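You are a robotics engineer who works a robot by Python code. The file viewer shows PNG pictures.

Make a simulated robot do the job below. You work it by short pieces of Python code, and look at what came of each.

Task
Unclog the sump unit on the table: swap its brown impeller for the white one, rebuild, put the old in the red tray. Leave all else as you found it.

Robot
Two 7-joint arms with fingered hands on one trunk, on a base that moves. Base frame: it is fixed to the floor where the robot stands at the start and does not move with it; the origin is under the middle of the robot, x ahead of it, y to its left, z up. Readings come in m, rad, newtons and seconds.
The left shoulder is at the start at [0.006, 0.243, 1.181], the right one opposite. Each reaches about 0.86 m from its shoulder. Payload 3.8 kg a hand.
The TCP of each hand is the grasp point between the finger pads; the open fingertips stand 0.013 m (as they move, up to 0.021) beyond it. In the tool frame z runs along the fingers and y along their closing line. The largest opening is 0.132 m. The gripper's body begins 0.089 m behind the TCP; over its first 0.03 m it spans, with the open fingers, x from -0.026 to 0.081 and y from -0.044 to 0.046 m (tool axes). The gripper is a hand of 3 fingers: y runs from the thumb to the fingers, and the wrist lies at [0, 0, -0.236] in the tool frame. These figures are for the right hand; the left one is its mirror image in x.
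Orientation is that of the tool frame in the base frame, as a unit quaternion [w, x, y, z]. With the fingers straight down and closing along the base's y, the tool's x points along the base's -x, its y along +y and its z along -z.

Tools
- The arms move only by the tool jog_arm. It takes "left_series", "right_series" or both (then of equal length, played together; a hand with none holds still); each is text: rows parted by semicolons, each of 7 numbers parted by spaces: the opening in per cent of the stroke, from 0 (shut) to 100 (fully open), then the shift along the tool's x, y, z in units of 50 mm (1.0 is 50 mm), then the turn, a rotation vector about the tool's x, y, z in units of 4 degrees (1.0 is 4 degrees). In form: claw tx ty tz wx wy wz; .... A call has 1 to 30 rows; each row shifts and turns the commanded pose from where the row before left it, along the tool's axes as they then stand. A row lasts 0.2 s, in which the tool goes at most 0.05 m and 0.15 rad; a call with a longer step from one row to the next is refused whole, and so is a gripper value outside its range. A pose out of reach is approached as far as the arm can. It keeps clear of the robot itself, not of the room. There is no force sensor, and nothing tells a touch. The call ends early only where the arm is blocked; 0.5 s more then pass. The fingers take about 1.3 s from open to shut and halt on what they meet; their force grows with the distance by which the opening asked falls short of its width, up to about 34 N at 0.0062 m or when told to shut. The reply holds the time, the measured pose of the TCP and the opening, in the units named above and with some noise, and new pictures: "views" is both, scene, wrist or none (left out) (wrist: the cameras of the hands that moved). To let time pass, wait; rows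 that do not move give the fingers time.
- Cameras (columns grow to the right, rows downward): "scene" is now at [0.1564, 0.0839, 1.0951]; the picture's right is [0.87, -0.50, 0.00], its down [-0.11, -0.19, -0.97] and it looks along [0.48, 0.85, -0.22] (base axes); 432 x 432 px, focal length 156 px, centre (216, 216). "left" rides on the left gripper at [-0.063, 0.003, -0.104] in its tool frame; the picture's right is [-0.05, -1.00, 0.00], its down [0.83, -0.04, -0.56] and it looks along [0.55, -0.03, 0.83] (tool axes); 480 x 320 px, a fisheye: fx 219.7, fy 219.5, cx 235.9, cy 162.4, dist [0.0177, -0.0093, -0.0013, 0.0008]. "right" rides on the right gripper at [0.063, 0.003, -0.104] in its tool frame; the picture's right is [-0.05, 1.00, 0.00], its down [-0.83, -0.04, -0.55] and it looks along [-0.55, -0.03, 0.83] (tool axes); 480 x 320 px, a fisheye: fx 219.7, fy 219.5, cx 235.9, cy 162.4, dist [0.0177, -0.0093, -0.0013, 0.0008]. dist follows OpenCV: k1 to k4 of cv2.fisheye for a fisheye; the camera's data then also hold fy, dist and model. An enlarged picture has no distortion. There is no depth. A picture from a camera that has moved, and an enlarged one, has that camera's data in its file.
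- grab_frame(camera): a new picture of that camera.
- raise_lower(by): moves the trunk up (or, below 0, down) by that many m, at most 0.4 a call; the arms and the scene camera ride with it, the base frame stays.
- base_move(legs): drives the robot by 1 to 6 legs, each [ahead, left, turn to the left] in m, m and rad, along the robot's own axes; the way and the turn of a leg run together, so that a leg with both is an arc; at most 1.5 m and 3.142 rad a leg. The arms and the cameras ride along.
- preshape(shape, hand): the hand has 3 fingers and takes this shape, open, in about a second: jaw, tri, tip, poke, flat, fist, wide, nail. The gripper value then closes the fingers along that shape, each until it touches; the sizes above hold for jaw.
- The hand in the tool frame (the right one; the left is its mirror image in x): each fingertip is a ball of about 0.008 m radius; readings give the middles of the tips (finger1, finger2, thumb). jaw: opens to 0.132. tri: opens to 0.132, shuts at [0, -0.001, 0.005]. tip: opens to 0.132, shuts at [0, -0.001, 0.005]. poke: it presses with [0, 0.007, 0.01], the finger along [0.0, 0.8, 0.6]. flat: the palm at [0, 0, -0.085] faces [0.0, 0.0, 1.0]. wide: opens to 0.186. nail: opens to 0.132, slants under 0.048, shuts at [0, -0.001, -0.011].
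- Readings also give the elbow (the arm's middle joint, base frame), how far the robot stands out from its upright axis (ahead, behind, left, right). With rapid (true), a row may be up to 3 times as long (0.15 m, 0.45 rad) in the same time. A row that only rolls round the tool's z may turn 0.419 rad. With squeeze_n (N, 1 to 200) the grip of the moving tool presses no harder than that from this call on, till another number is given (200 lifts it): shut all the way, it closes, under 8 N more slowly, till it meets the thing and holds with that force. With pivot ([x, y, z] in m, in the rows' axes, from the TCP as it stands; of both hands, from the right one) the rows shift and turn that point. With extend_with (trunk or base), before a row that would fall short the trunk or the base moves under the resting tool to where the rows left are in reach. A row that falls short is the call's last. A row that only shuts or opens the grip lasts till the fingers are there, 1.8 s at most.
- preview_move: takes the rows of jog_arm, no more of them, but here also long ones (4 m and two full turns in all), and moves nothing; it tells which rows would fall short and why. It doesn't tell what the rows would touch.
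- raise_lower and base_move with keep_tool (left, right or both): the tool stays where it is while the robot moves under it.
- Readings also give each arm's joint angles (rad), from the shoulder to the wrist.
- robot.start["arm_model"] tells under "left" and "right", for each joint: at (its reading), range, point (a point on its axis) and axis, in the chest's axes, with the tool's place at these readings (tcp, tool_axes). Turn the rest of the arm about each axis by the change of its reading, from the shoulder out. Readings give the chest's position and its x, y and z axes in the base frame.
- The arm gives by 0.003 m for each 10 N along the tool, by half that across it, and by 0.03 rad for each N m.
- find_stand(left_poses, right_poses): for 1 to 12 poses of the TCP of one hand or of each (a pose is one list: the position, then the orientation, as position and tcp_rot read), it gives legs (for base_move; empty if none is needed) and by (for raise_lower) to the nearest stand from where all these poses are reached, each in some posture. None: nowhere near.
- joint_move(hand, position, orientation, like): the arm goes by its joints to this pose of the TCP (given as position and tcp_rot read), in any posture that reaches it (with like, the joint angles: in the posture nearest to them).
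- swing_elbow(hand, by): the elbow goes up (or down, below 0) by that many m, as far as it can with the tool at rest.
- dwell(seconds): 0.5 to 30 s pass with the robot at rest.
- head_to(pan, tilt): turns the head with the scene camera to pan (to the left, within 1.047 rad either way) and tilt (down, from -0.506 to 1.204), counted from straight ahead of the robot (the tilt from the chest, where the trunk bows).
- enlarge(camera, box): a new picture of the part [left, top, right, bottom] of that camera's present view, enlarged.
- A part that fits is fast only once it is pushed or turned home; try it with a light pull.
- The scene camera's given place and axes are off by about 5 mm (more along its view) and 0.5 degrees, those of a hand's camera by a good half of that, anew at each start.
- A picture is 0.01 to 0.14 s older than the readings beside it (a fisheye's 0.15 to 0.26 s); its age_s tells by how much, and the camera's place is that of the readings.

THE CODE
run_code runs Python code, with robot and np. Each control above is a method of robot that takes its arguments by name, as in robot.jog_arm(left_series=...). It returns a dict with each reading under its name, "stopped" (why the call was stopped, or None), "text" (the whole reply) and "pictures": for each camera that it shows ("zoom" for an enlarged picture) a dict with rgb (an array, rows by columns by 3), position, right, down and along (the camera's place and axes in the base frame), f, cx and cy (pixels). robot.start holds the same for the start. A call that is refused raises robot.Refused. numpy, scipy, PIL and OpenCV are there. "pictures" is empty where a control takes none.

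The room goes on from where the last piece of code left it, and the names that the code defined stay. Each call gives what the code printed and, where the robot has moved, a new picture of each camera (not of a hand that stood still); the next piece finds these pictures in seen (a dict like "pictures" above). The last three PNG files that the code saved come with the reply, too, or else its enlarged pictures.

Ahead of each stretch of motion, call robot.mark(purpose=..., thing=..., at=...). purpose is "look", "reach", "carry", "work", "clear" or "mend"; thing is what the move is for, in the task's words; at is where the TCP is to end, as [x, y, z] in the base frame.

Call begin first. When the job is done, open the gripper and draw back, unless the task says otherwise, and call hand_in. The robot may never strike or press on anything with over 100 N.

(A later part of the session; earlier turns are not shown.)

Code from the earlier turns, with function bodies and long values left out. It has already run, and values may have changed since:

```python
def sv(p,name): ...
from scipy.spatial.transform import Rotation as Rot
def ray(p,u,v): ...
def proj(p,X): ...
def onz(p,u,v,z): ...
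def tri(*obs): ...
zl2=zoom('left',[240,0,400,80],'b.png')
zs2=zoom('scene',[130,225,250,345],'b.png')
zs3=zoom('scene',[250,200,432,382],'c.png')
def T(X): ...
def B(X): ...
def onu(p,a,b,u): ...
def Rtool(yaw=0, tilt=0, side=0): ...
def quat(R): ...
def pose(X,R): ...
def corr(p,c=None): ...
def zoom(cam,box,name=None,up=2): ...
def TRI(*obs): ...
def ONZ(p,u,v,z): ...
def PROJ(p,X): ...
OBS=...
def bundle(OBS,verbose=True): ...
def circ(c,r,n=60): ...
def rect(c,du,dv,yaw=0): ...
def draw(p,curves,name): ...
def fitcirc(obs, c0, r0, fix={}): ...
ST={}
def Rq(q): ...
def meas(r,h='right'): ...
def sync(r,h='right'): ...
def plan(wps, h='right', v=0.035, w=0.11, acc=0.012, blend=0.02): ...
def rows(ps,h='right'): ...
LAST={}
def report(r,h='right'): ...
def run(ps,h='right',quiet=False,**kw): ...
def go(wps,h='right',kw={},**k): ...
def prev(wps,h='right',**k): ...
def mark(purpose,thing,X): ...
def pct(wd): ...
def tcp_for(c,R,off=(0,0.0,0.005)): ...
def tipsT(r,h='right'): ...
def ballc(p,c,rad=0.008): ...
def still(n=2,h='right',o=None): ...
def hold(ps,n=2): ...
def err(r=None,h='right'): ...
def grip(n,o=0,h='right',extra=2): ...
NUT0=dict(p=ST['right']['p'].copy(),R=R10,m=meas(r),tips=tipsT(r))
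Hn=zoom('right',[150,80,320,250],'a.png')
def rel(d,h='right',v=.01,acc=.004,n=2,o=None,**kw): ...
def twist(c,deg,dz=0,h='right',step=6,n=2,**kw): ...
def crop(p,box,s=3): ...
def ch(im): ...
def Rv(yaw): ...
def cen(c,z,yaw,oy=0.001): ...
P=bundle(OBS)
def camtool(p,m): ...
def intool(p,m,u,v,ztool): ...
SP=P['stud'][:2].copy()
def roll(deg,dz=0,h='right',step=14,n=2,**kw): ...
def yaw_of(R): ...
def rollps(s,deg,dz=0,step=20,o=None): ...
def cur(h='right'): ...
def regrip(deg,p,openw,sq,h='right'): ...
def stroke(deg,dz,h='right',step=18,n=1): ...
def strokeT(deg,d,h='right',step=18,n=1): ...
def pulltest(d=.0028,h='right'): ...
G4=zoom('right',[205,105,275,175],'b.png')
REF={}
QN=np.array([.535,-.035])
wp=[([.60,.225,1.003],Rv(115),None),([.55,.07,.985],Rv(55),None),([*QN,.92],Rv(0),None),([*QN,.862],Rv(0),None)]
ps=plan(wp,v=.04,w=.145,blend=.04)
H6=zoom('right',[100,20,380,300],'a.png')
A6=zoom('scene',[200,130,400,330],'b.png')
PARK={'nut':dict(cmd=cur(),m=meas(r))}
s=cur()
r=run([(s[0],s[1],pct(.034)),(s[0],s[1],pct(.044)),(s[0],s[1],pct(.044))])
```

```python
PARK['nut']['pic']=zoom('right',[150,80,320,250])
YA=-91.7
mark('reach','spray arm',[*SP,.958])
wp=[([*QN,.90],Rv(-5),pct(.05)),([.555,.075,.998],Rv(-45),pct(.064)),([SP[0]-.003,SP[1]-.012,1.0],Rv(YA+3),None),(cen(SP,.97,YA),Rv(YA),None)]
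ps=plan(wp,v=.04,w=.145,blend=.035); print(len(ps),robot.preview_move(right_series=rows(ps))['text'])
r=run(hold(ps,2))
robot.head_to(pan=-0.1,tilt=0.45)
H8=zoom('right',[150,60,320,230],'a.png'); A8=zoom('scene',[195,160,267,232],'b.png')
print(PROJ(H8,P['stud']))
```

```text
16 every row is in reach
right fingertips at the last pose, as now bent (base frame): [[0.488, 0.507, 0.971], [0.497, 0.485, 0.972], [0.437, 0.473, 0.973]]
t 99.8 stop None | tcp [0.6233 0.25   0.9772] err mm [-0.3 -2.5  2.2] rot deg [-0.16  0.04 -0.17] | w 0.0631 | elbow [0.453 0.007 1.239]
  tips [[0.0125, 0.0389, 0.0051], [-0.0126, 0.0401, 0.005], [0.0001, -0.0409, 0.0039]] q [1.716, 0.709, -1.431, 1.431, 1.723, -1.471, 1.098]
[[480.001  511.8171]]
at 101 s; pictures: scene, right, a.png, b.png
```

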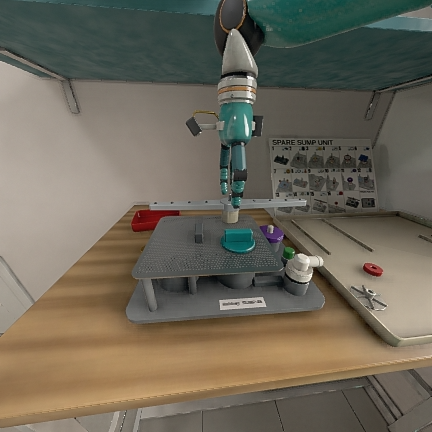

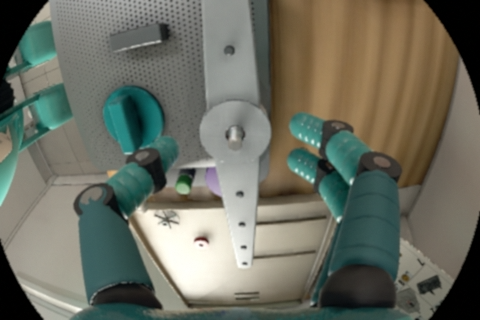

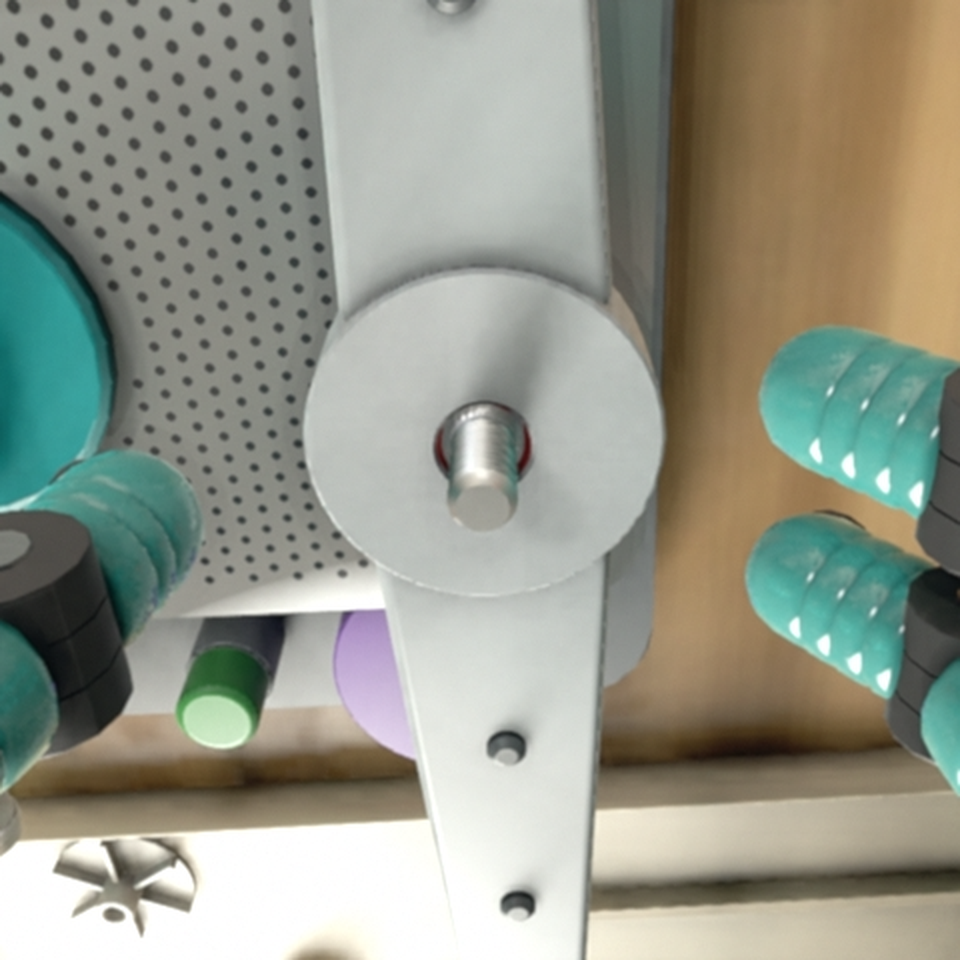

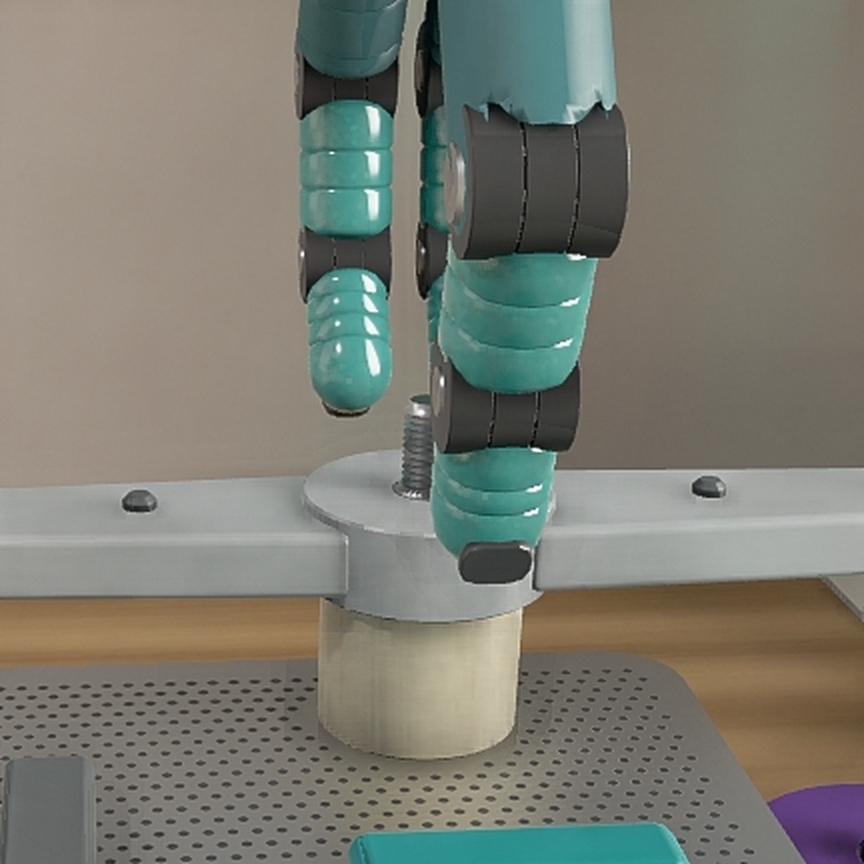

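```python
OBS['stud']+=[(H8,483,508)];OBS['R1']+=[(H8,506,751)];OBS['R2']+=[(H8,519,909)];OBS['green']+=[(H8,216,719)]
tg=cen(SP,.953,YA)+[0,.0015,-.0015]
r=run(hold(plan([(tg,None,pct(.060))],v=.01,acc=.005),1))
r=grip(18,extra=1)
HOME={'arm':dict(cmd=cur(),m=meas(r),pic=zoom('right',[150,60,320,230],'a.png'))}; A8=zoom('scene',[195,160,267,232],'b.png')
```

```text
t 102.3 stop None | tcp [0.6227 0.251  0.9585] err mm [-0.9 -3.   2. ] rot deg [-0.16  0.04 -0.01] | w 0.0594 | elbow [0.461 0.007 1.231]
  tips [[0.0118, 0.038, 0.0052], [-0.0118, 0.0381, 0.0044], [-0.0002, -0.0395, 0.0035]] q [1.686, 0.696, -1.44, 1.431, 1.696, -1.445, 1.103]
t 104.0 stop None | tcp [0.6229 0.2507 0.9582] err mm [-0.6 -3.3  1.7] rot deg [-0.16  0.04 -0.01] | w 0.0364 | elbow [0.461 0.007 1.231]
  tips [[0.0116, 0.0271, 0.0048], [-0.0126, 0.026, 0.005], [-0.0001, -0.0277, 0.0045]] q [1.686, 0.696, -1.44, 1.431, 1.696, -1.445, 1.103]
at 104 s; pictures: scene, right, a.png, b.png
```

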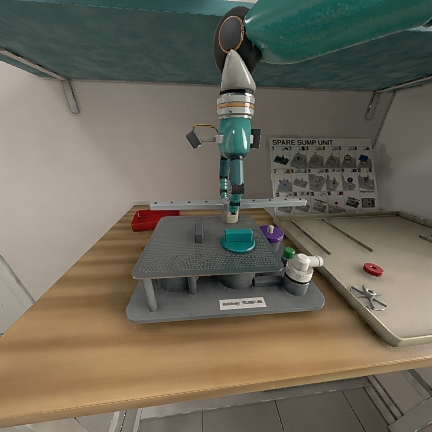

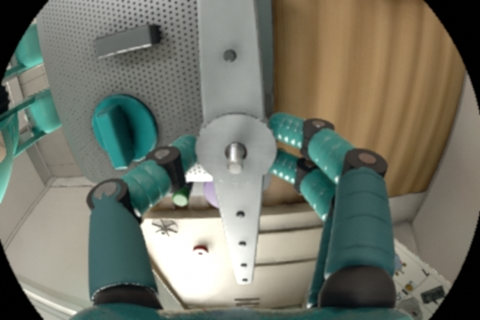

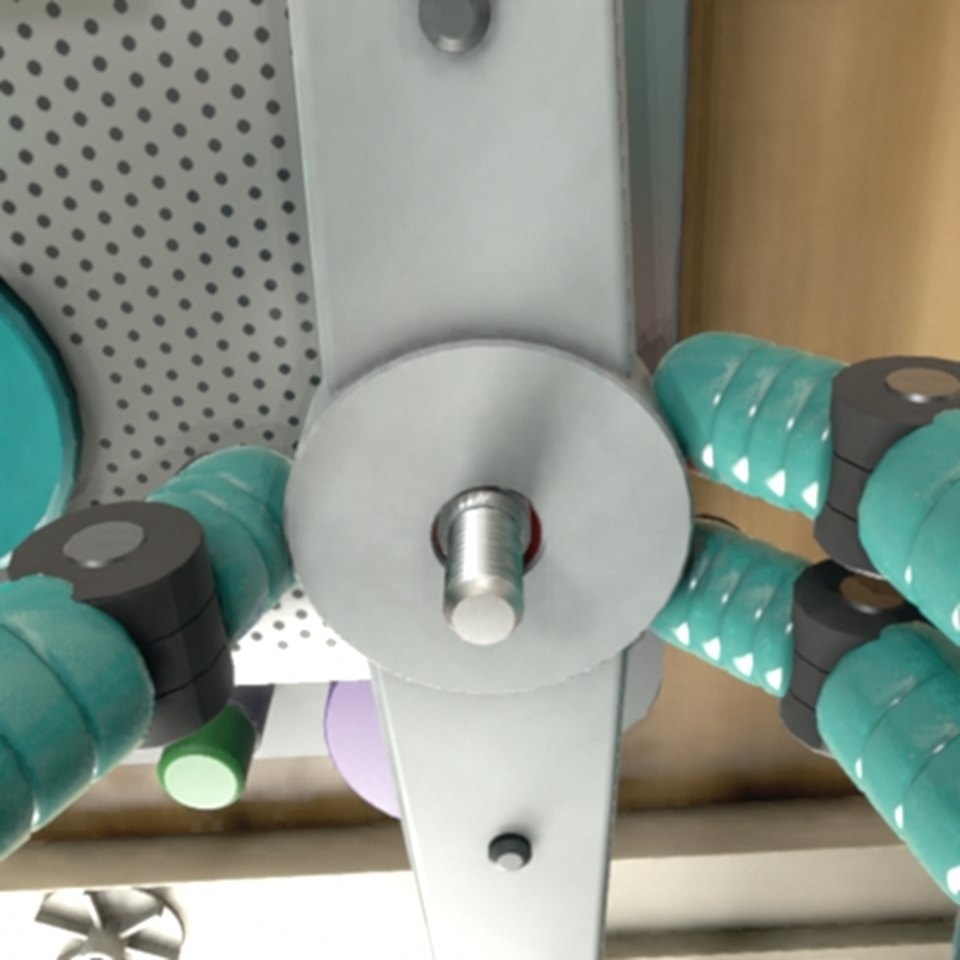

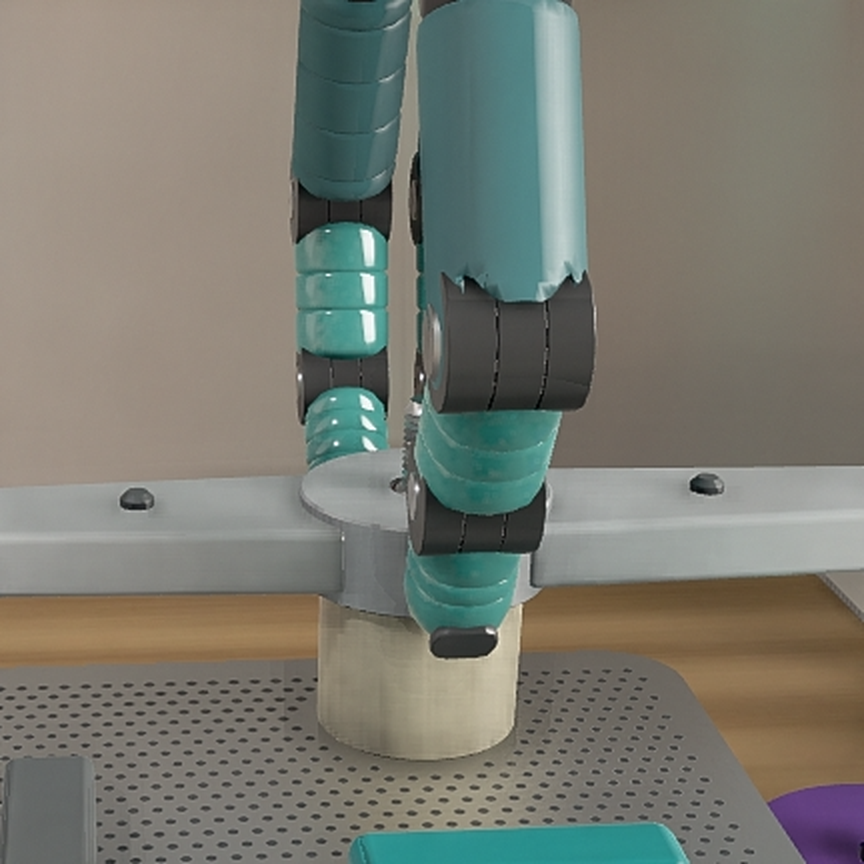

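```python
mark('carry','spray arm',[.475,-.2,.837])
r=rel([0,0,.007],v=.004,acc=.003,n=1)
if err(r)[2]>-.002:
    r=rel([0,0,.031],v=.012,acc=.005,n=1)
zoom('right',[150,60,320,230],'a.png'); A8=zoom('scene',[140,130,320,270],'b.png')
```

```text
t 105.3 stop None | tcp [0.6233 0.2507 0.9649] err mm [-0.2 -3.3  1.4] rot deg [-0.16  0.04 -0.01] | w 0.0366 | elbow [0.455 0.005 1.232]
  tips [[0.0116, 0.0271, 0.0048], [-0.0119, 0.024, 0.0046], [-0.0001, -0.0277, 0.0045]] q [1.695, 0.7, -1.433, 1.431, 1.703, -1.456, 1.101]
t 107.4 stop None | tcp [0.623  0.2524 0.9956] err mm [-0.6 -1.6  1.1] rot deg [-0.16  0.04 -0.01] | w 0.0366 | elbow [0.454 0.006 1.247]
  tips [[0.0116, 0.0271, 0.0048], [-0.0119, 0.024, 0.0046], [-0.0001, -0.0277, 0.0045]] q [1.733, 0.712, -1.403, 1.426, 1.733, -1.508, 1.098]
at 107 s; pictures: scene, right, a.png, b.png
```

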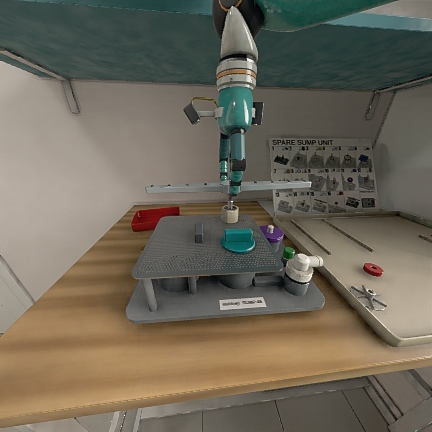

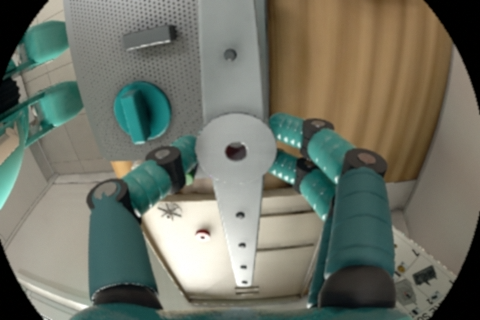

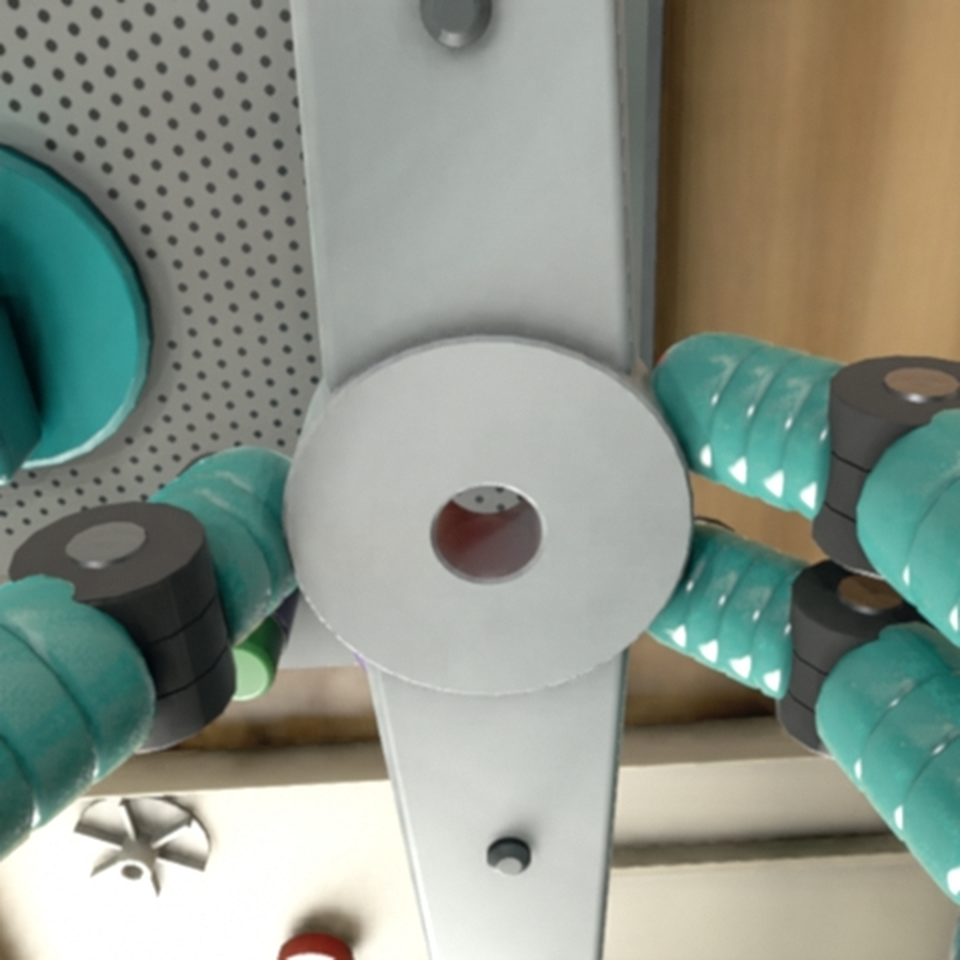

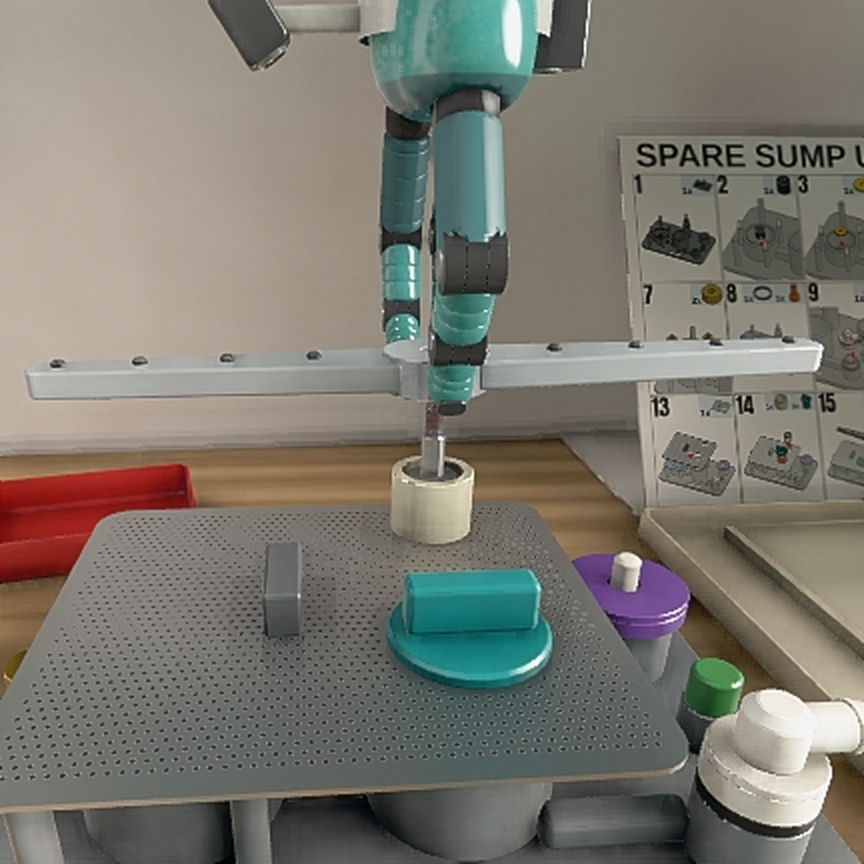

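```python
QA=np.array([.477,-.205])
wp=[([.60,.235,1.0],None,None),([.51,-.06,.985],Rv(-90),None),([*QA,.91],None,None),([*QA,.850],None,None)]
ps=plan(wp,v=.04,w=.145,blend=.04); print(len(ps),robot.preview_move(right_series=rows(ps))['text'])
r=run(hold(ps,1))
robot.head_to(pan=-0.6,tilt=0.5)
zoom('right',[100,20,380,300],'a.png'); A6=zoom('scene',[230,170,380,320],'b.png')
```

```text
17 every row is in reach
right fingertips at the last pose, as now bent (base frame): [[0.539, 0.029, 0.847], [0.547, 0.007, 0.847], [0.494, -0.004, 0.848]]
t 111.1 stop None | tcp [ 0.4754 -0.2069  0.8525] err mm [-1.6 -1.9  2.5] rot deg [-0.32  0.07 -0.22] | w 0.0366 | elbow [ 0.222 -0.227  1.242]
  tips [[0.0116, 0.0271, 0.0048], [-0.0119, 0.024, 0.0046], [0.0006, -0.0257, 0.0039]] q [1.14, 1.716, -1.536, 1.702, 1.737, -1.007, 0.201]
at 112 s; pictures: scene, right, a.png, b.png
```

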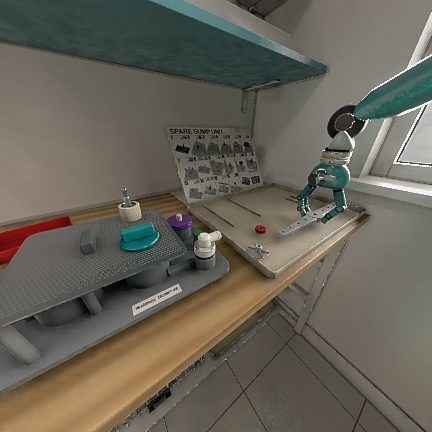

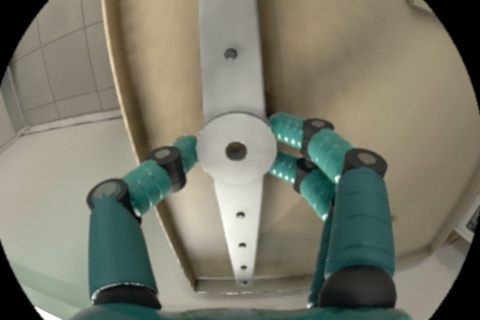

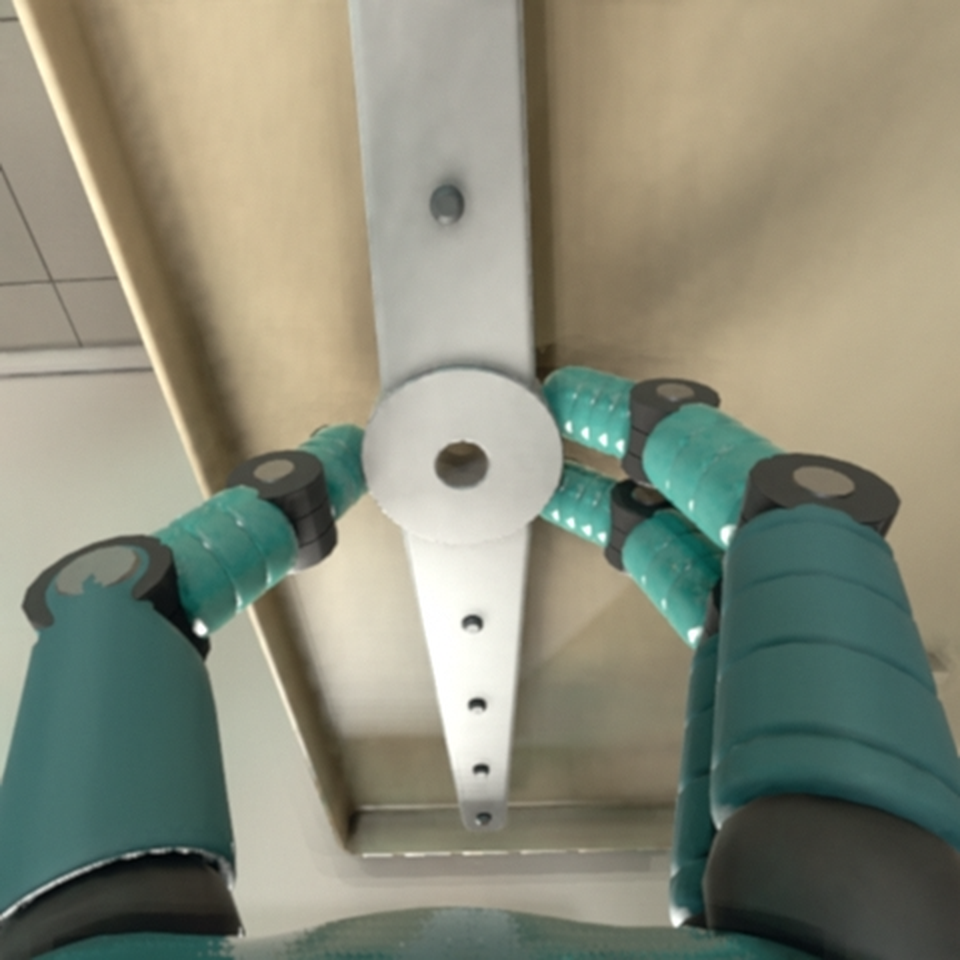

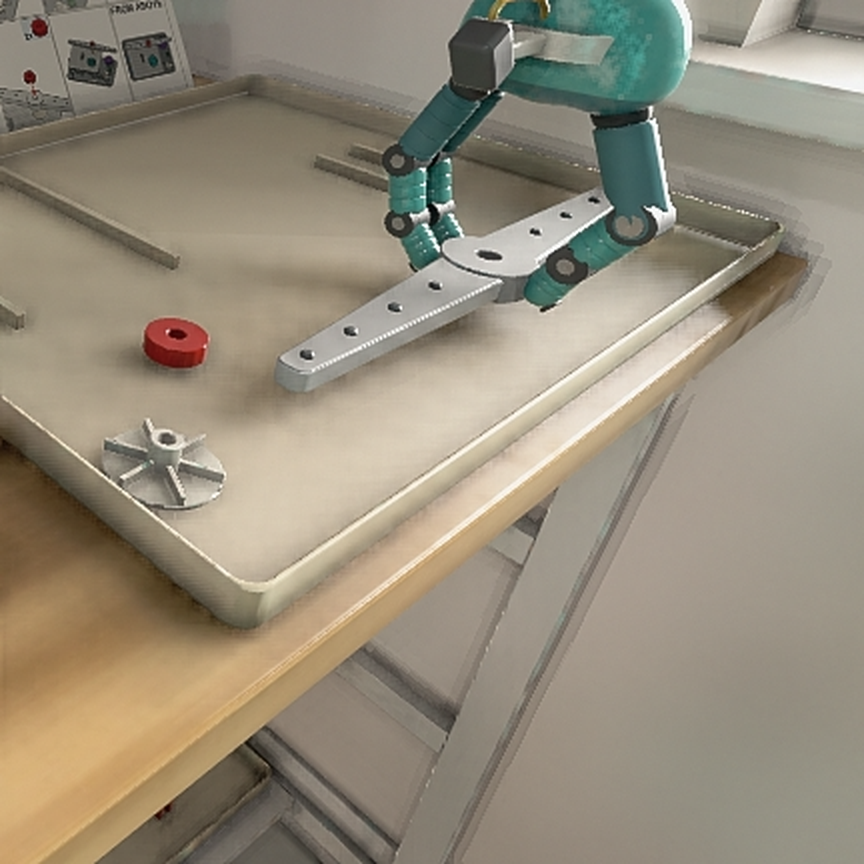

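```python
r=run(hold(plan([([*QA,.8350],None,None)],v=.008,acc=.004),1))
PARK['arm']=dict(cmd=cur(),m=meas(r))
mark('clear','spray arm',[*QA,.88])
s=cur(); r=run([(s[0],s[1],pct(.048)),(s[0],s[1],pct(.056))])
PARK['arm']['pic']=zoom('right',[150,60,320,230],'c.png')
R6=Rtool(0,6)
tS=tcp_for([*SP,.939],R6,(0,.001,.005))
mark('reach','cream spacer',tS)
wp=[([*QA,.90],None,None),([.54,.05,.998],Rtool(-35,3),None),(tS+[-.003,-.012,.058],R6,None),(tS+[0,.001,.020],R6,None)]
ps=plan(wp,v=.04,w=.145,blend=.035); print(len(ps),robot.preview_move(right_series=rows(ps))['text'])
r=run(hold(ps,1))
robot.head_to(pan=-0.1,tilt=0.45)
H8=zoom('right',[150,60,320,230],'a.png'); A8=zoom('scene',[195,160,267,232],'b.png')
print(PROJ(H8,P['stud']))
```

```text
t 113.4 stop None | tcp [ 0.4758 -0.206   0.837 ] err mm [-1.2 -1.   2. ] rot deg [-0.25 -0.03 -0.22] | w 0.0366 | elbow [ 0.227 -0.223  1.238]
  tips [[0.0116, 0.0271, 0.0048], [-0.0119, 0.024, 0.0046], [0.0006, -0.0257, 0.0039]] q [1.175, 1.691, -1.618, 1.682, 1.738, -0.96, 0.199]
t 115.3 stop None | tcp [ 0.4757 -0.2059  0.8369] err mm [-1.3 -0.9  1.9] rot deg [-0.25 -0.03 -0.22] | w 0.0591 | elbow [ 0.228 -0.223  1.243]
  tips [[0.0113, 0.0396, 0.0047], [-0.0113, 0.0373, 0.0051], [-0.0004, -0.0377, 0.0039]] q [1.175, 1.693, -1.616, 1.684, 1.738, -0.958, 0.199]
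18 every row is in reach
right fingertips at the last pose, as now bent (base frame): [[0.439, 0.517, 0.959], [0.462, 0.524, 0.962], [0.481, 0.451, 0.961]]
t 119.5 stop None | tcp [0.6246 0.2496 0.9654] err mm [ 0.6 -2.9  1.4] rot deg [0.05 0.24 0.1 ] | w 0.0568 | elbow [ 0.451 -0.009  1.228]
  tips [[0.0124, 0.0362, 0.0052], [-0.0126, 0.0358, 0.0049], [-0.0004, -0.0377, 0.0039]] q [1.667, 0.742, -1.398, 1.553, 1.58, -1.422, -0.407]
[[494.3557 605.0356]]
at 121 s; pictures: scene, right, c.png, a.png, b.png
```

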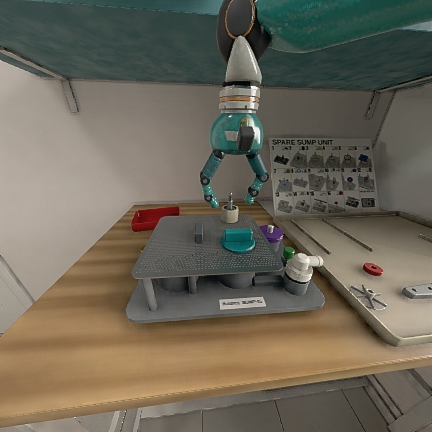

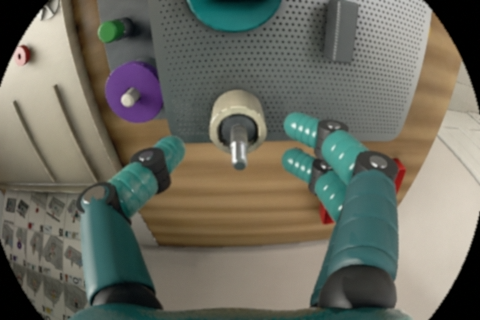

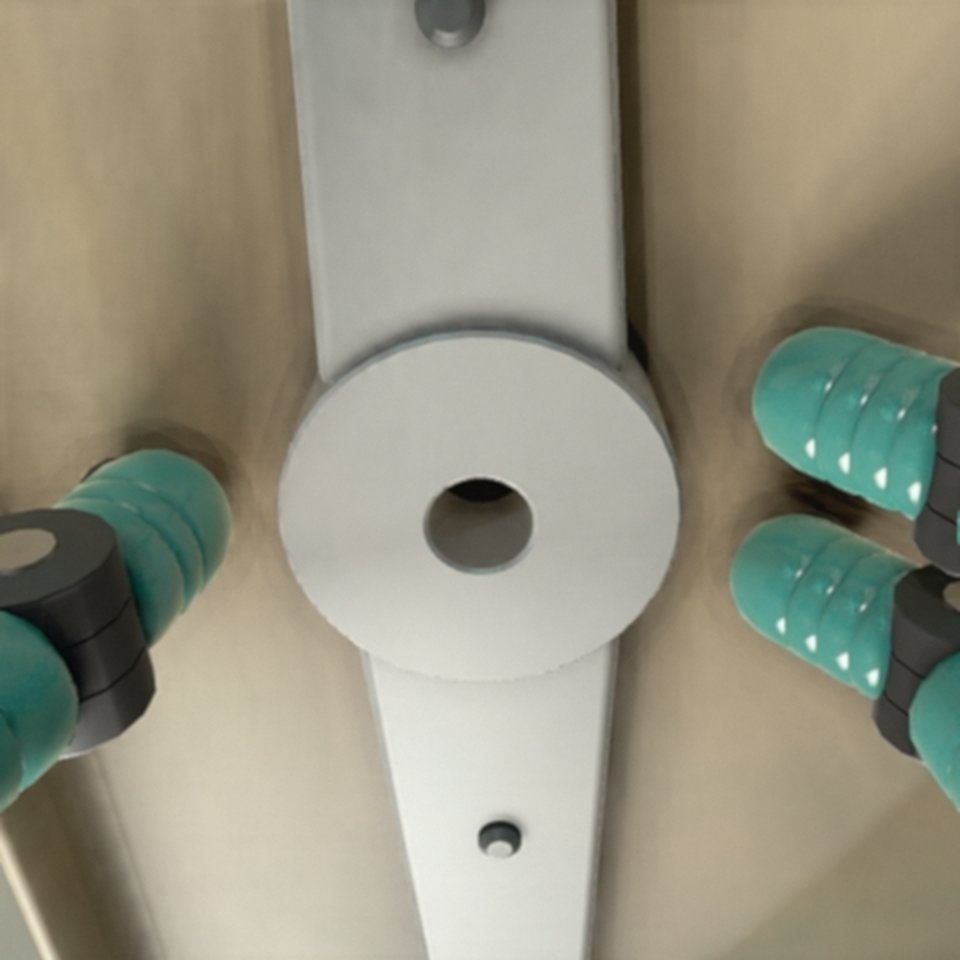

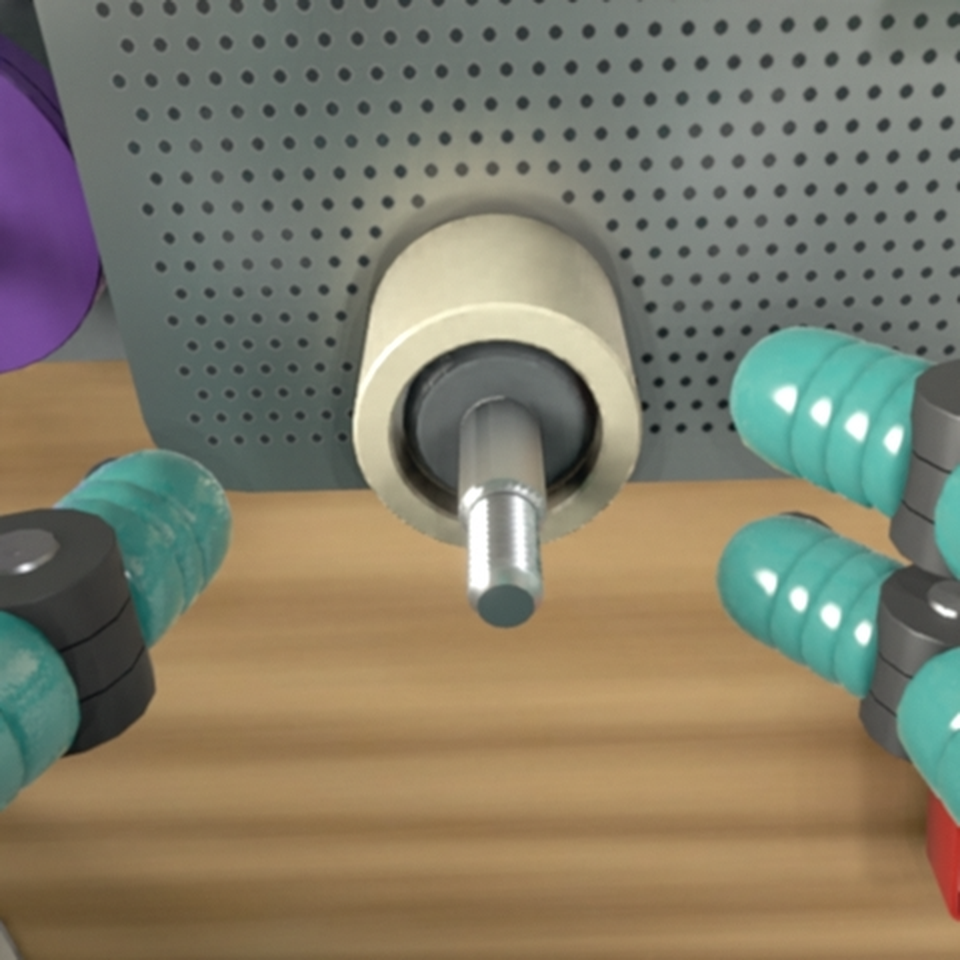

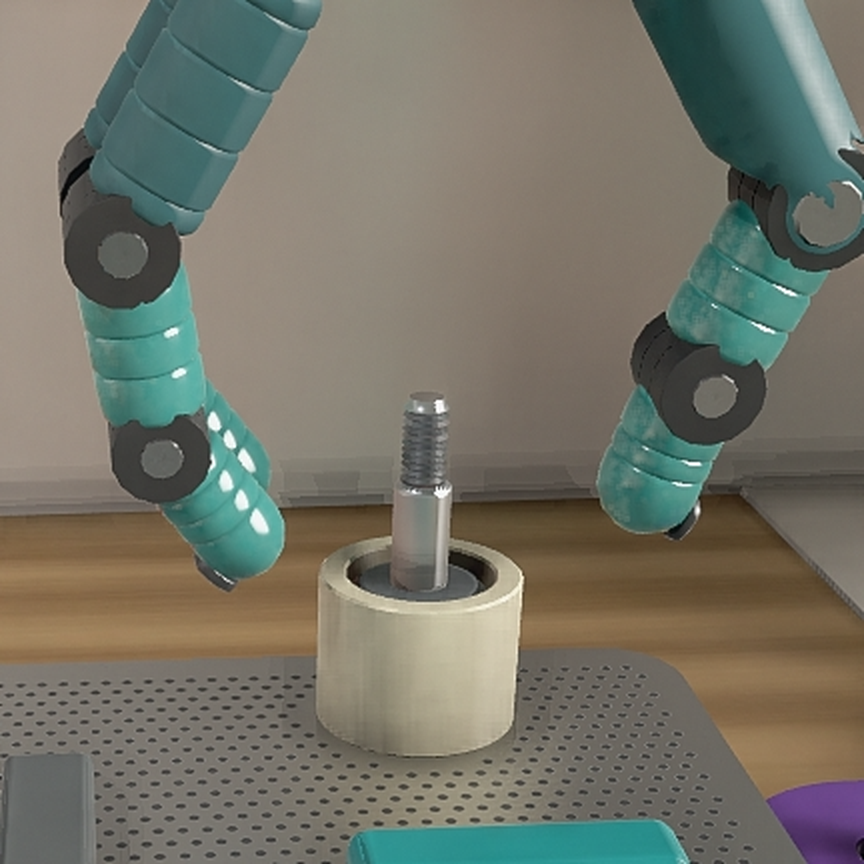

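```python
MS={'right':[], 'left':[]}
def addmount(p,m,h):
    t,R=m; MS[h].append((R.T@(p['position']-B(t)),R.T@np.stack([p['right'],p['down'],p['along']],1)))
addmount(Hn,NUT0['m'],'right'); addmount(HOME['arm']['pic'],HOME['arm']['m'],'right'); addmount(H8,meas(r),'right')
addmount(robot.start['pictures']['right'],meas(robot.start,'right'),'right'); addmount(robot.start['pictures']['left'],meas(robot.start,'left'),'left')
addmount(PARK['nut']['pic'],PARK['nut']['m'],'right');addmount(PARK['arm']['pic'],PARK['arm']['m'],'right')
print([m[0] for m in MS['right']])
def hz(box=(150,60,320,230),name=None,h='right'):
    # hand picture whose pose is the TCP reading times the mean mount
    p=zoom(h,list(box),name); m=meas(LAST['r'],h); addmount(p,m,h)
    pos=np.mean([a for a,b in MS[h]],0); M=Rot.from_matrix([b for a,b in MS[h]]).mean().as_matrix()
    q=dict(p); q['raw']={k:v for k,v in p.items() if k!='rgb'}; q['position']=B(m[0])+m[1]@pos; M=m[1]@M
    q['right'],q['down'],q['along']=M[:,0],M[:,1],M[:,2]; q['m']=m; q['cmd']=cur(h); return q
def tocmd(q,X): return np.array(X)-q['m'][0]+q['cmd'][0]   # a point seen in q, in command coordinates
H8=hz()
c,e=fitcirc([(H8,[(354,425),(641,420),(500,302),(420,528),(590,519)])],[*SP,.946],.018,{2:.946}); print(c,e,ONZ(H8,506,603,.9775))
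tS=tocmd(H8,tcp_for([c[0],c[1],.939],R6,(0,.001,.005))); print(tS)
r=run(hold(plan([(tS,None,pct(.052))],v=.01,acc=.005),1))
r=grip(12,extra=1)
HOME['spacer']=dict(cmd=cur(),m=meas(r),pic=hz(name='a.png'))
mark('carry','cream spacer',[.535,-.115,.85])
r=rel([0,0,.007],v=.004,acc=.003,n=1)
if err(r)[2]>-.002:
    r=rel([0,0,.058],v=.018,acc=.006,n=1)
hz(name='b.png'); A8=zoom('scene',[180,130,290,240],'c.png')
```

```text
[array([ 0.0613,  0.0034, -0.1049]), array([ 0.0633,  0.0033, -0.105 ]), array([ 0.0632,  0.0046, -0.1043]), array([ 0.0624,  0.0031, -0.105 ]), array([ 0.0634,  0.0013, -0.1057]), array([ 0.0614,  0.0031, -0.1054])]
[0.6246 0.2524 0.946  0.0179] 0.8 [0.6255 0.2526 0.9775]
[0.6235 0.2543 0.9425]
t 121.9 stop None | tcp [0.6247 0.2516 0.9433] err mm [ 1.2 -2.6  0.8] rot deg [0.05 0.24 0.1 ] | w 0.0524 | elbow [ 0.454 -0.008  1.215]
  tips [[0.0119, 0.0339, 0.0055], [-0.0119, 0.034, 0.0051], [0.0, -0.0349, 0.0039]] q [1.634, 0.724, -1.412, 1.55, 1.546, -1.393, -0.396]
t 123.6 stop None | tcp [0.6245 0.2513 0.9434] err mm [ 1.1 -3.   0.9] rot deg [0.05 0.24 0.1 ] | w 0.0292 | elbow [ 0.454 -0.008  1.215]
  tips [[0.012, 0.0221, 0.0052], [-0.0116, 0.0231, 0.0046], [-0.0001, -0.0233, 0.0042]] q [1.634, 0.724, -1.412, 1.552, 1.546, -1.395, -0.396]
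t 124.6 stop None | tcp [0.6239 0.2525 0.9514] err mm [ 0.4 -1.7  1.9] rot deg [0.16 0.22 0.11] | w 0.0288 | elbow [ 0.456 -0.007  1.221]
  tips [[0.012, 0.0221, 0.0052], [-0.0118, 0.0228, 0.0052], [-0.0001, -0.0233, 0.0042]] q [1.644, 0.73, -1.403, 1.553, 1.557, -1.407, -0.398]
t 126.1 stop None | tcp [0.623  0.2525 1.0083] err mm [-0.5 -1.8  0.8] rot deg [ 0.11 -0.01 -0.01] | w 0.0288 | elbow [ 0.453 -0.01   1.254]
  tips [[0.012, 0.0221, 0.0052], [-0.0118, 0.0228, 0.0052], [-0.0001, -0.0233, 0.0042]] q [1.737, 0.761, -1.367, 1.546, 1.644, -1.484, -0.417]
at 126 s; pictures: scene, right, a.png, b.png, c.png
```

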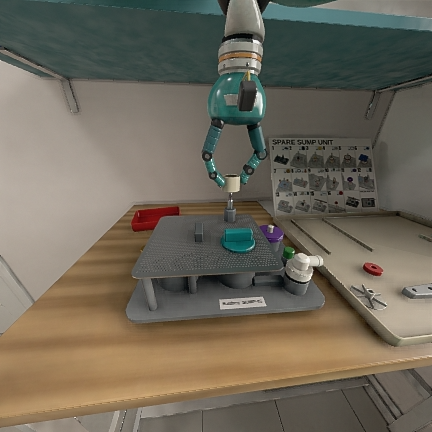

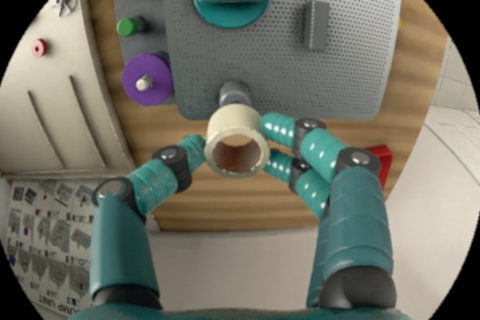

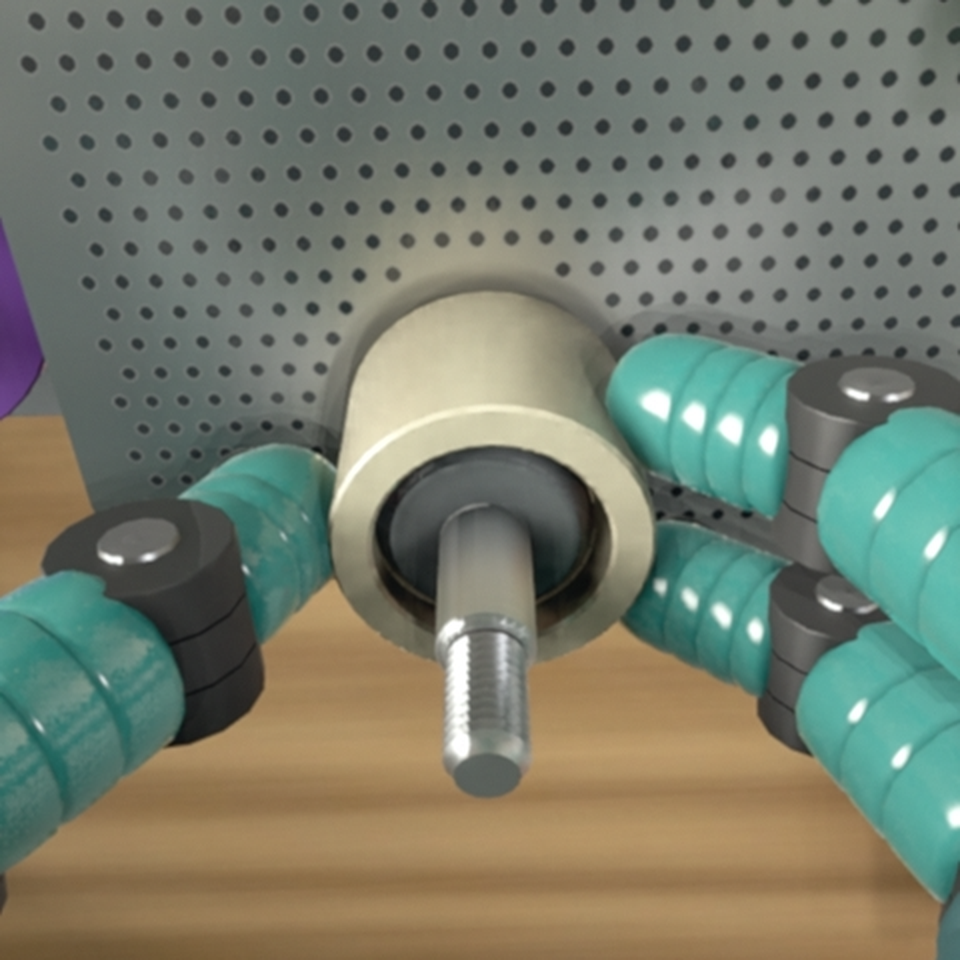

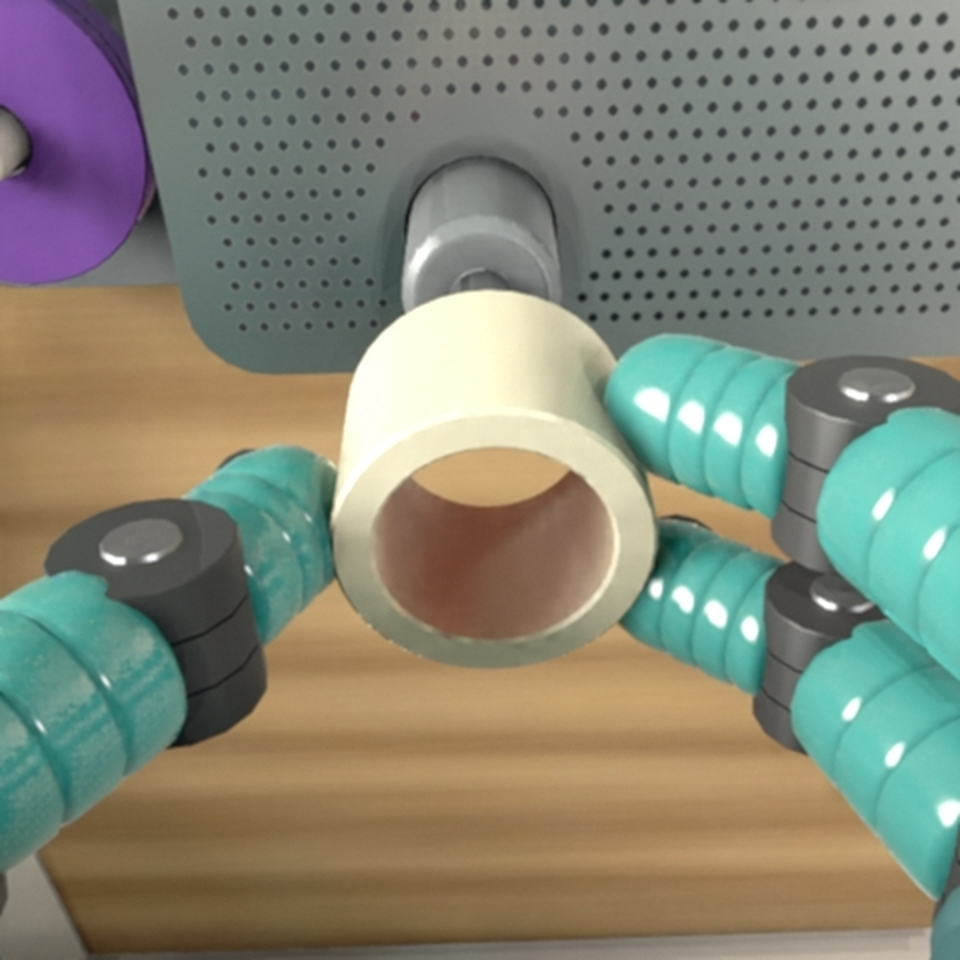

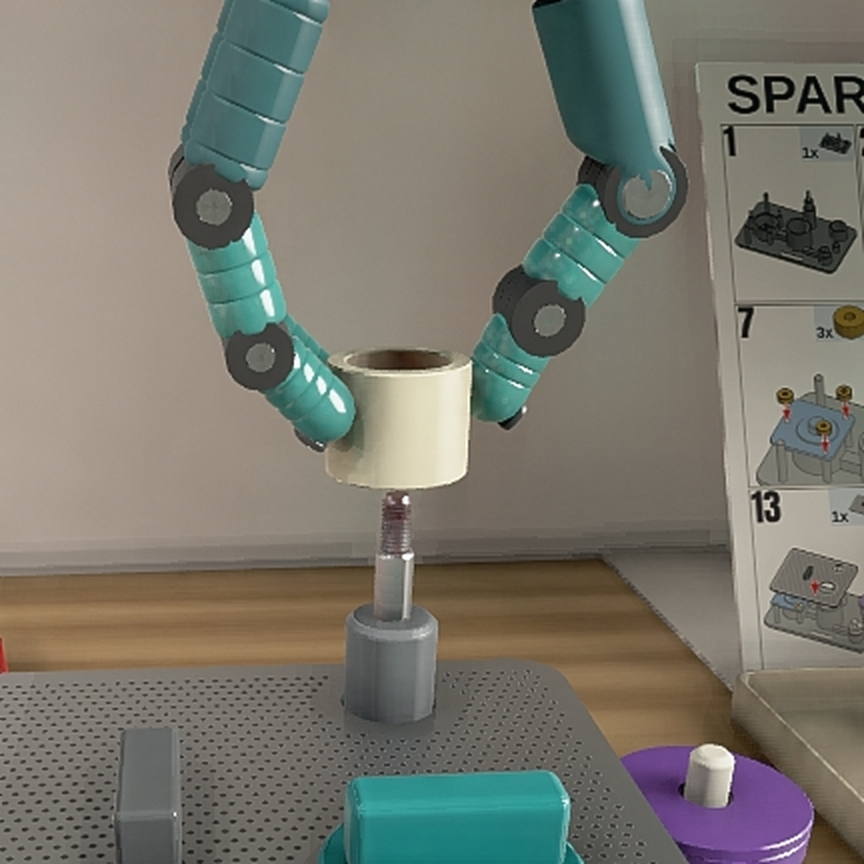

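```python
QS=np.array([.535,-.118])
wp=[([.60,.225,1.011],None,None),([.545,.02,.985],None,None),([*QS,.92],None,None),([*QS,.860],None,None)]
r=run(plan(wp,v=.04,blend=.04),quiet=True)
r=run(hold(plan([([*QS,.8478],None,None)],v=.005,acc=.004),1))
PARK['spacer']=dict(cmd=cur(),m=meas(r))
mark('clear','cream spacer',[*QS,.89])
s=cur(); r=run([(s[0],s[1],pct(.040)),(s[0],s[1],pct(.050))],quiet=True)
PARK['spacer']['pic']=hz(name='c.png')
TP=np.array([.537,.2535])
mark('reach','teal plug',[*TP,.937])
wp=[([*QS,.90],None,None),([.53,.06,.985],Rtool(-45,2),pct(.04)),([TP[0],TP[1]-.012,.99],Rv(YA),None),([TP[0],TP[1]+.002,.962],Rv(YA),None)]
ps=plan(wp,v=.04,w=.145,blend=.035); print(len(ps),robot.preview_move(right_series=rows(ps))['text'])
r=run(hold(ps,2))
H9=hz(name='a.png'); A9=zoom('scene',[200,190,280,270],'b.png')
```

```text
t 130.6 stop None | tcp [ 0.5339 -0.1204  0.8493] err mm [-1.1 -2.4  1.5] rot deg [-0.19  0.18 -0.16] | w 0.0292 | elbow [ 0.263 -0.214  1.227]
  tips [[0.012, 0.0221, 0.0052], [-0.0118, 0.0228, 0.0052], [-0.0001, -0.0233, 0.0042]] q [1.218, 1.576, -1.513, 1.796, 1.562, -0.983, -1.058]
16 every row is in reach
right fingertips at the last pose, as now bent (base frame): [[0.411, 0.475, 0.958], [0.419, 0.453, 0.958], [0.354, 0.439, 0.959]]
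t 136.2 stop None | tcp [0.536  0.254  0.9613] err mm [-1.  -1.5 -0.7] rot deg [-0.16  0.04 -0.33] | w 0.0414 | elbow [ 0.447 -0.028  1.245]
  tips [[0.0124, 0.0281, 0.0051], [-0.0121, 0.0283, 0.0048], [-0.0004, -0.0294, 0.0045]] q [1.693, 0.815, -1.435, 1.829, 1.676, -1.414, 1.391]
at 136 s; pictures: scene, right, c.png, a.png, b.png
```

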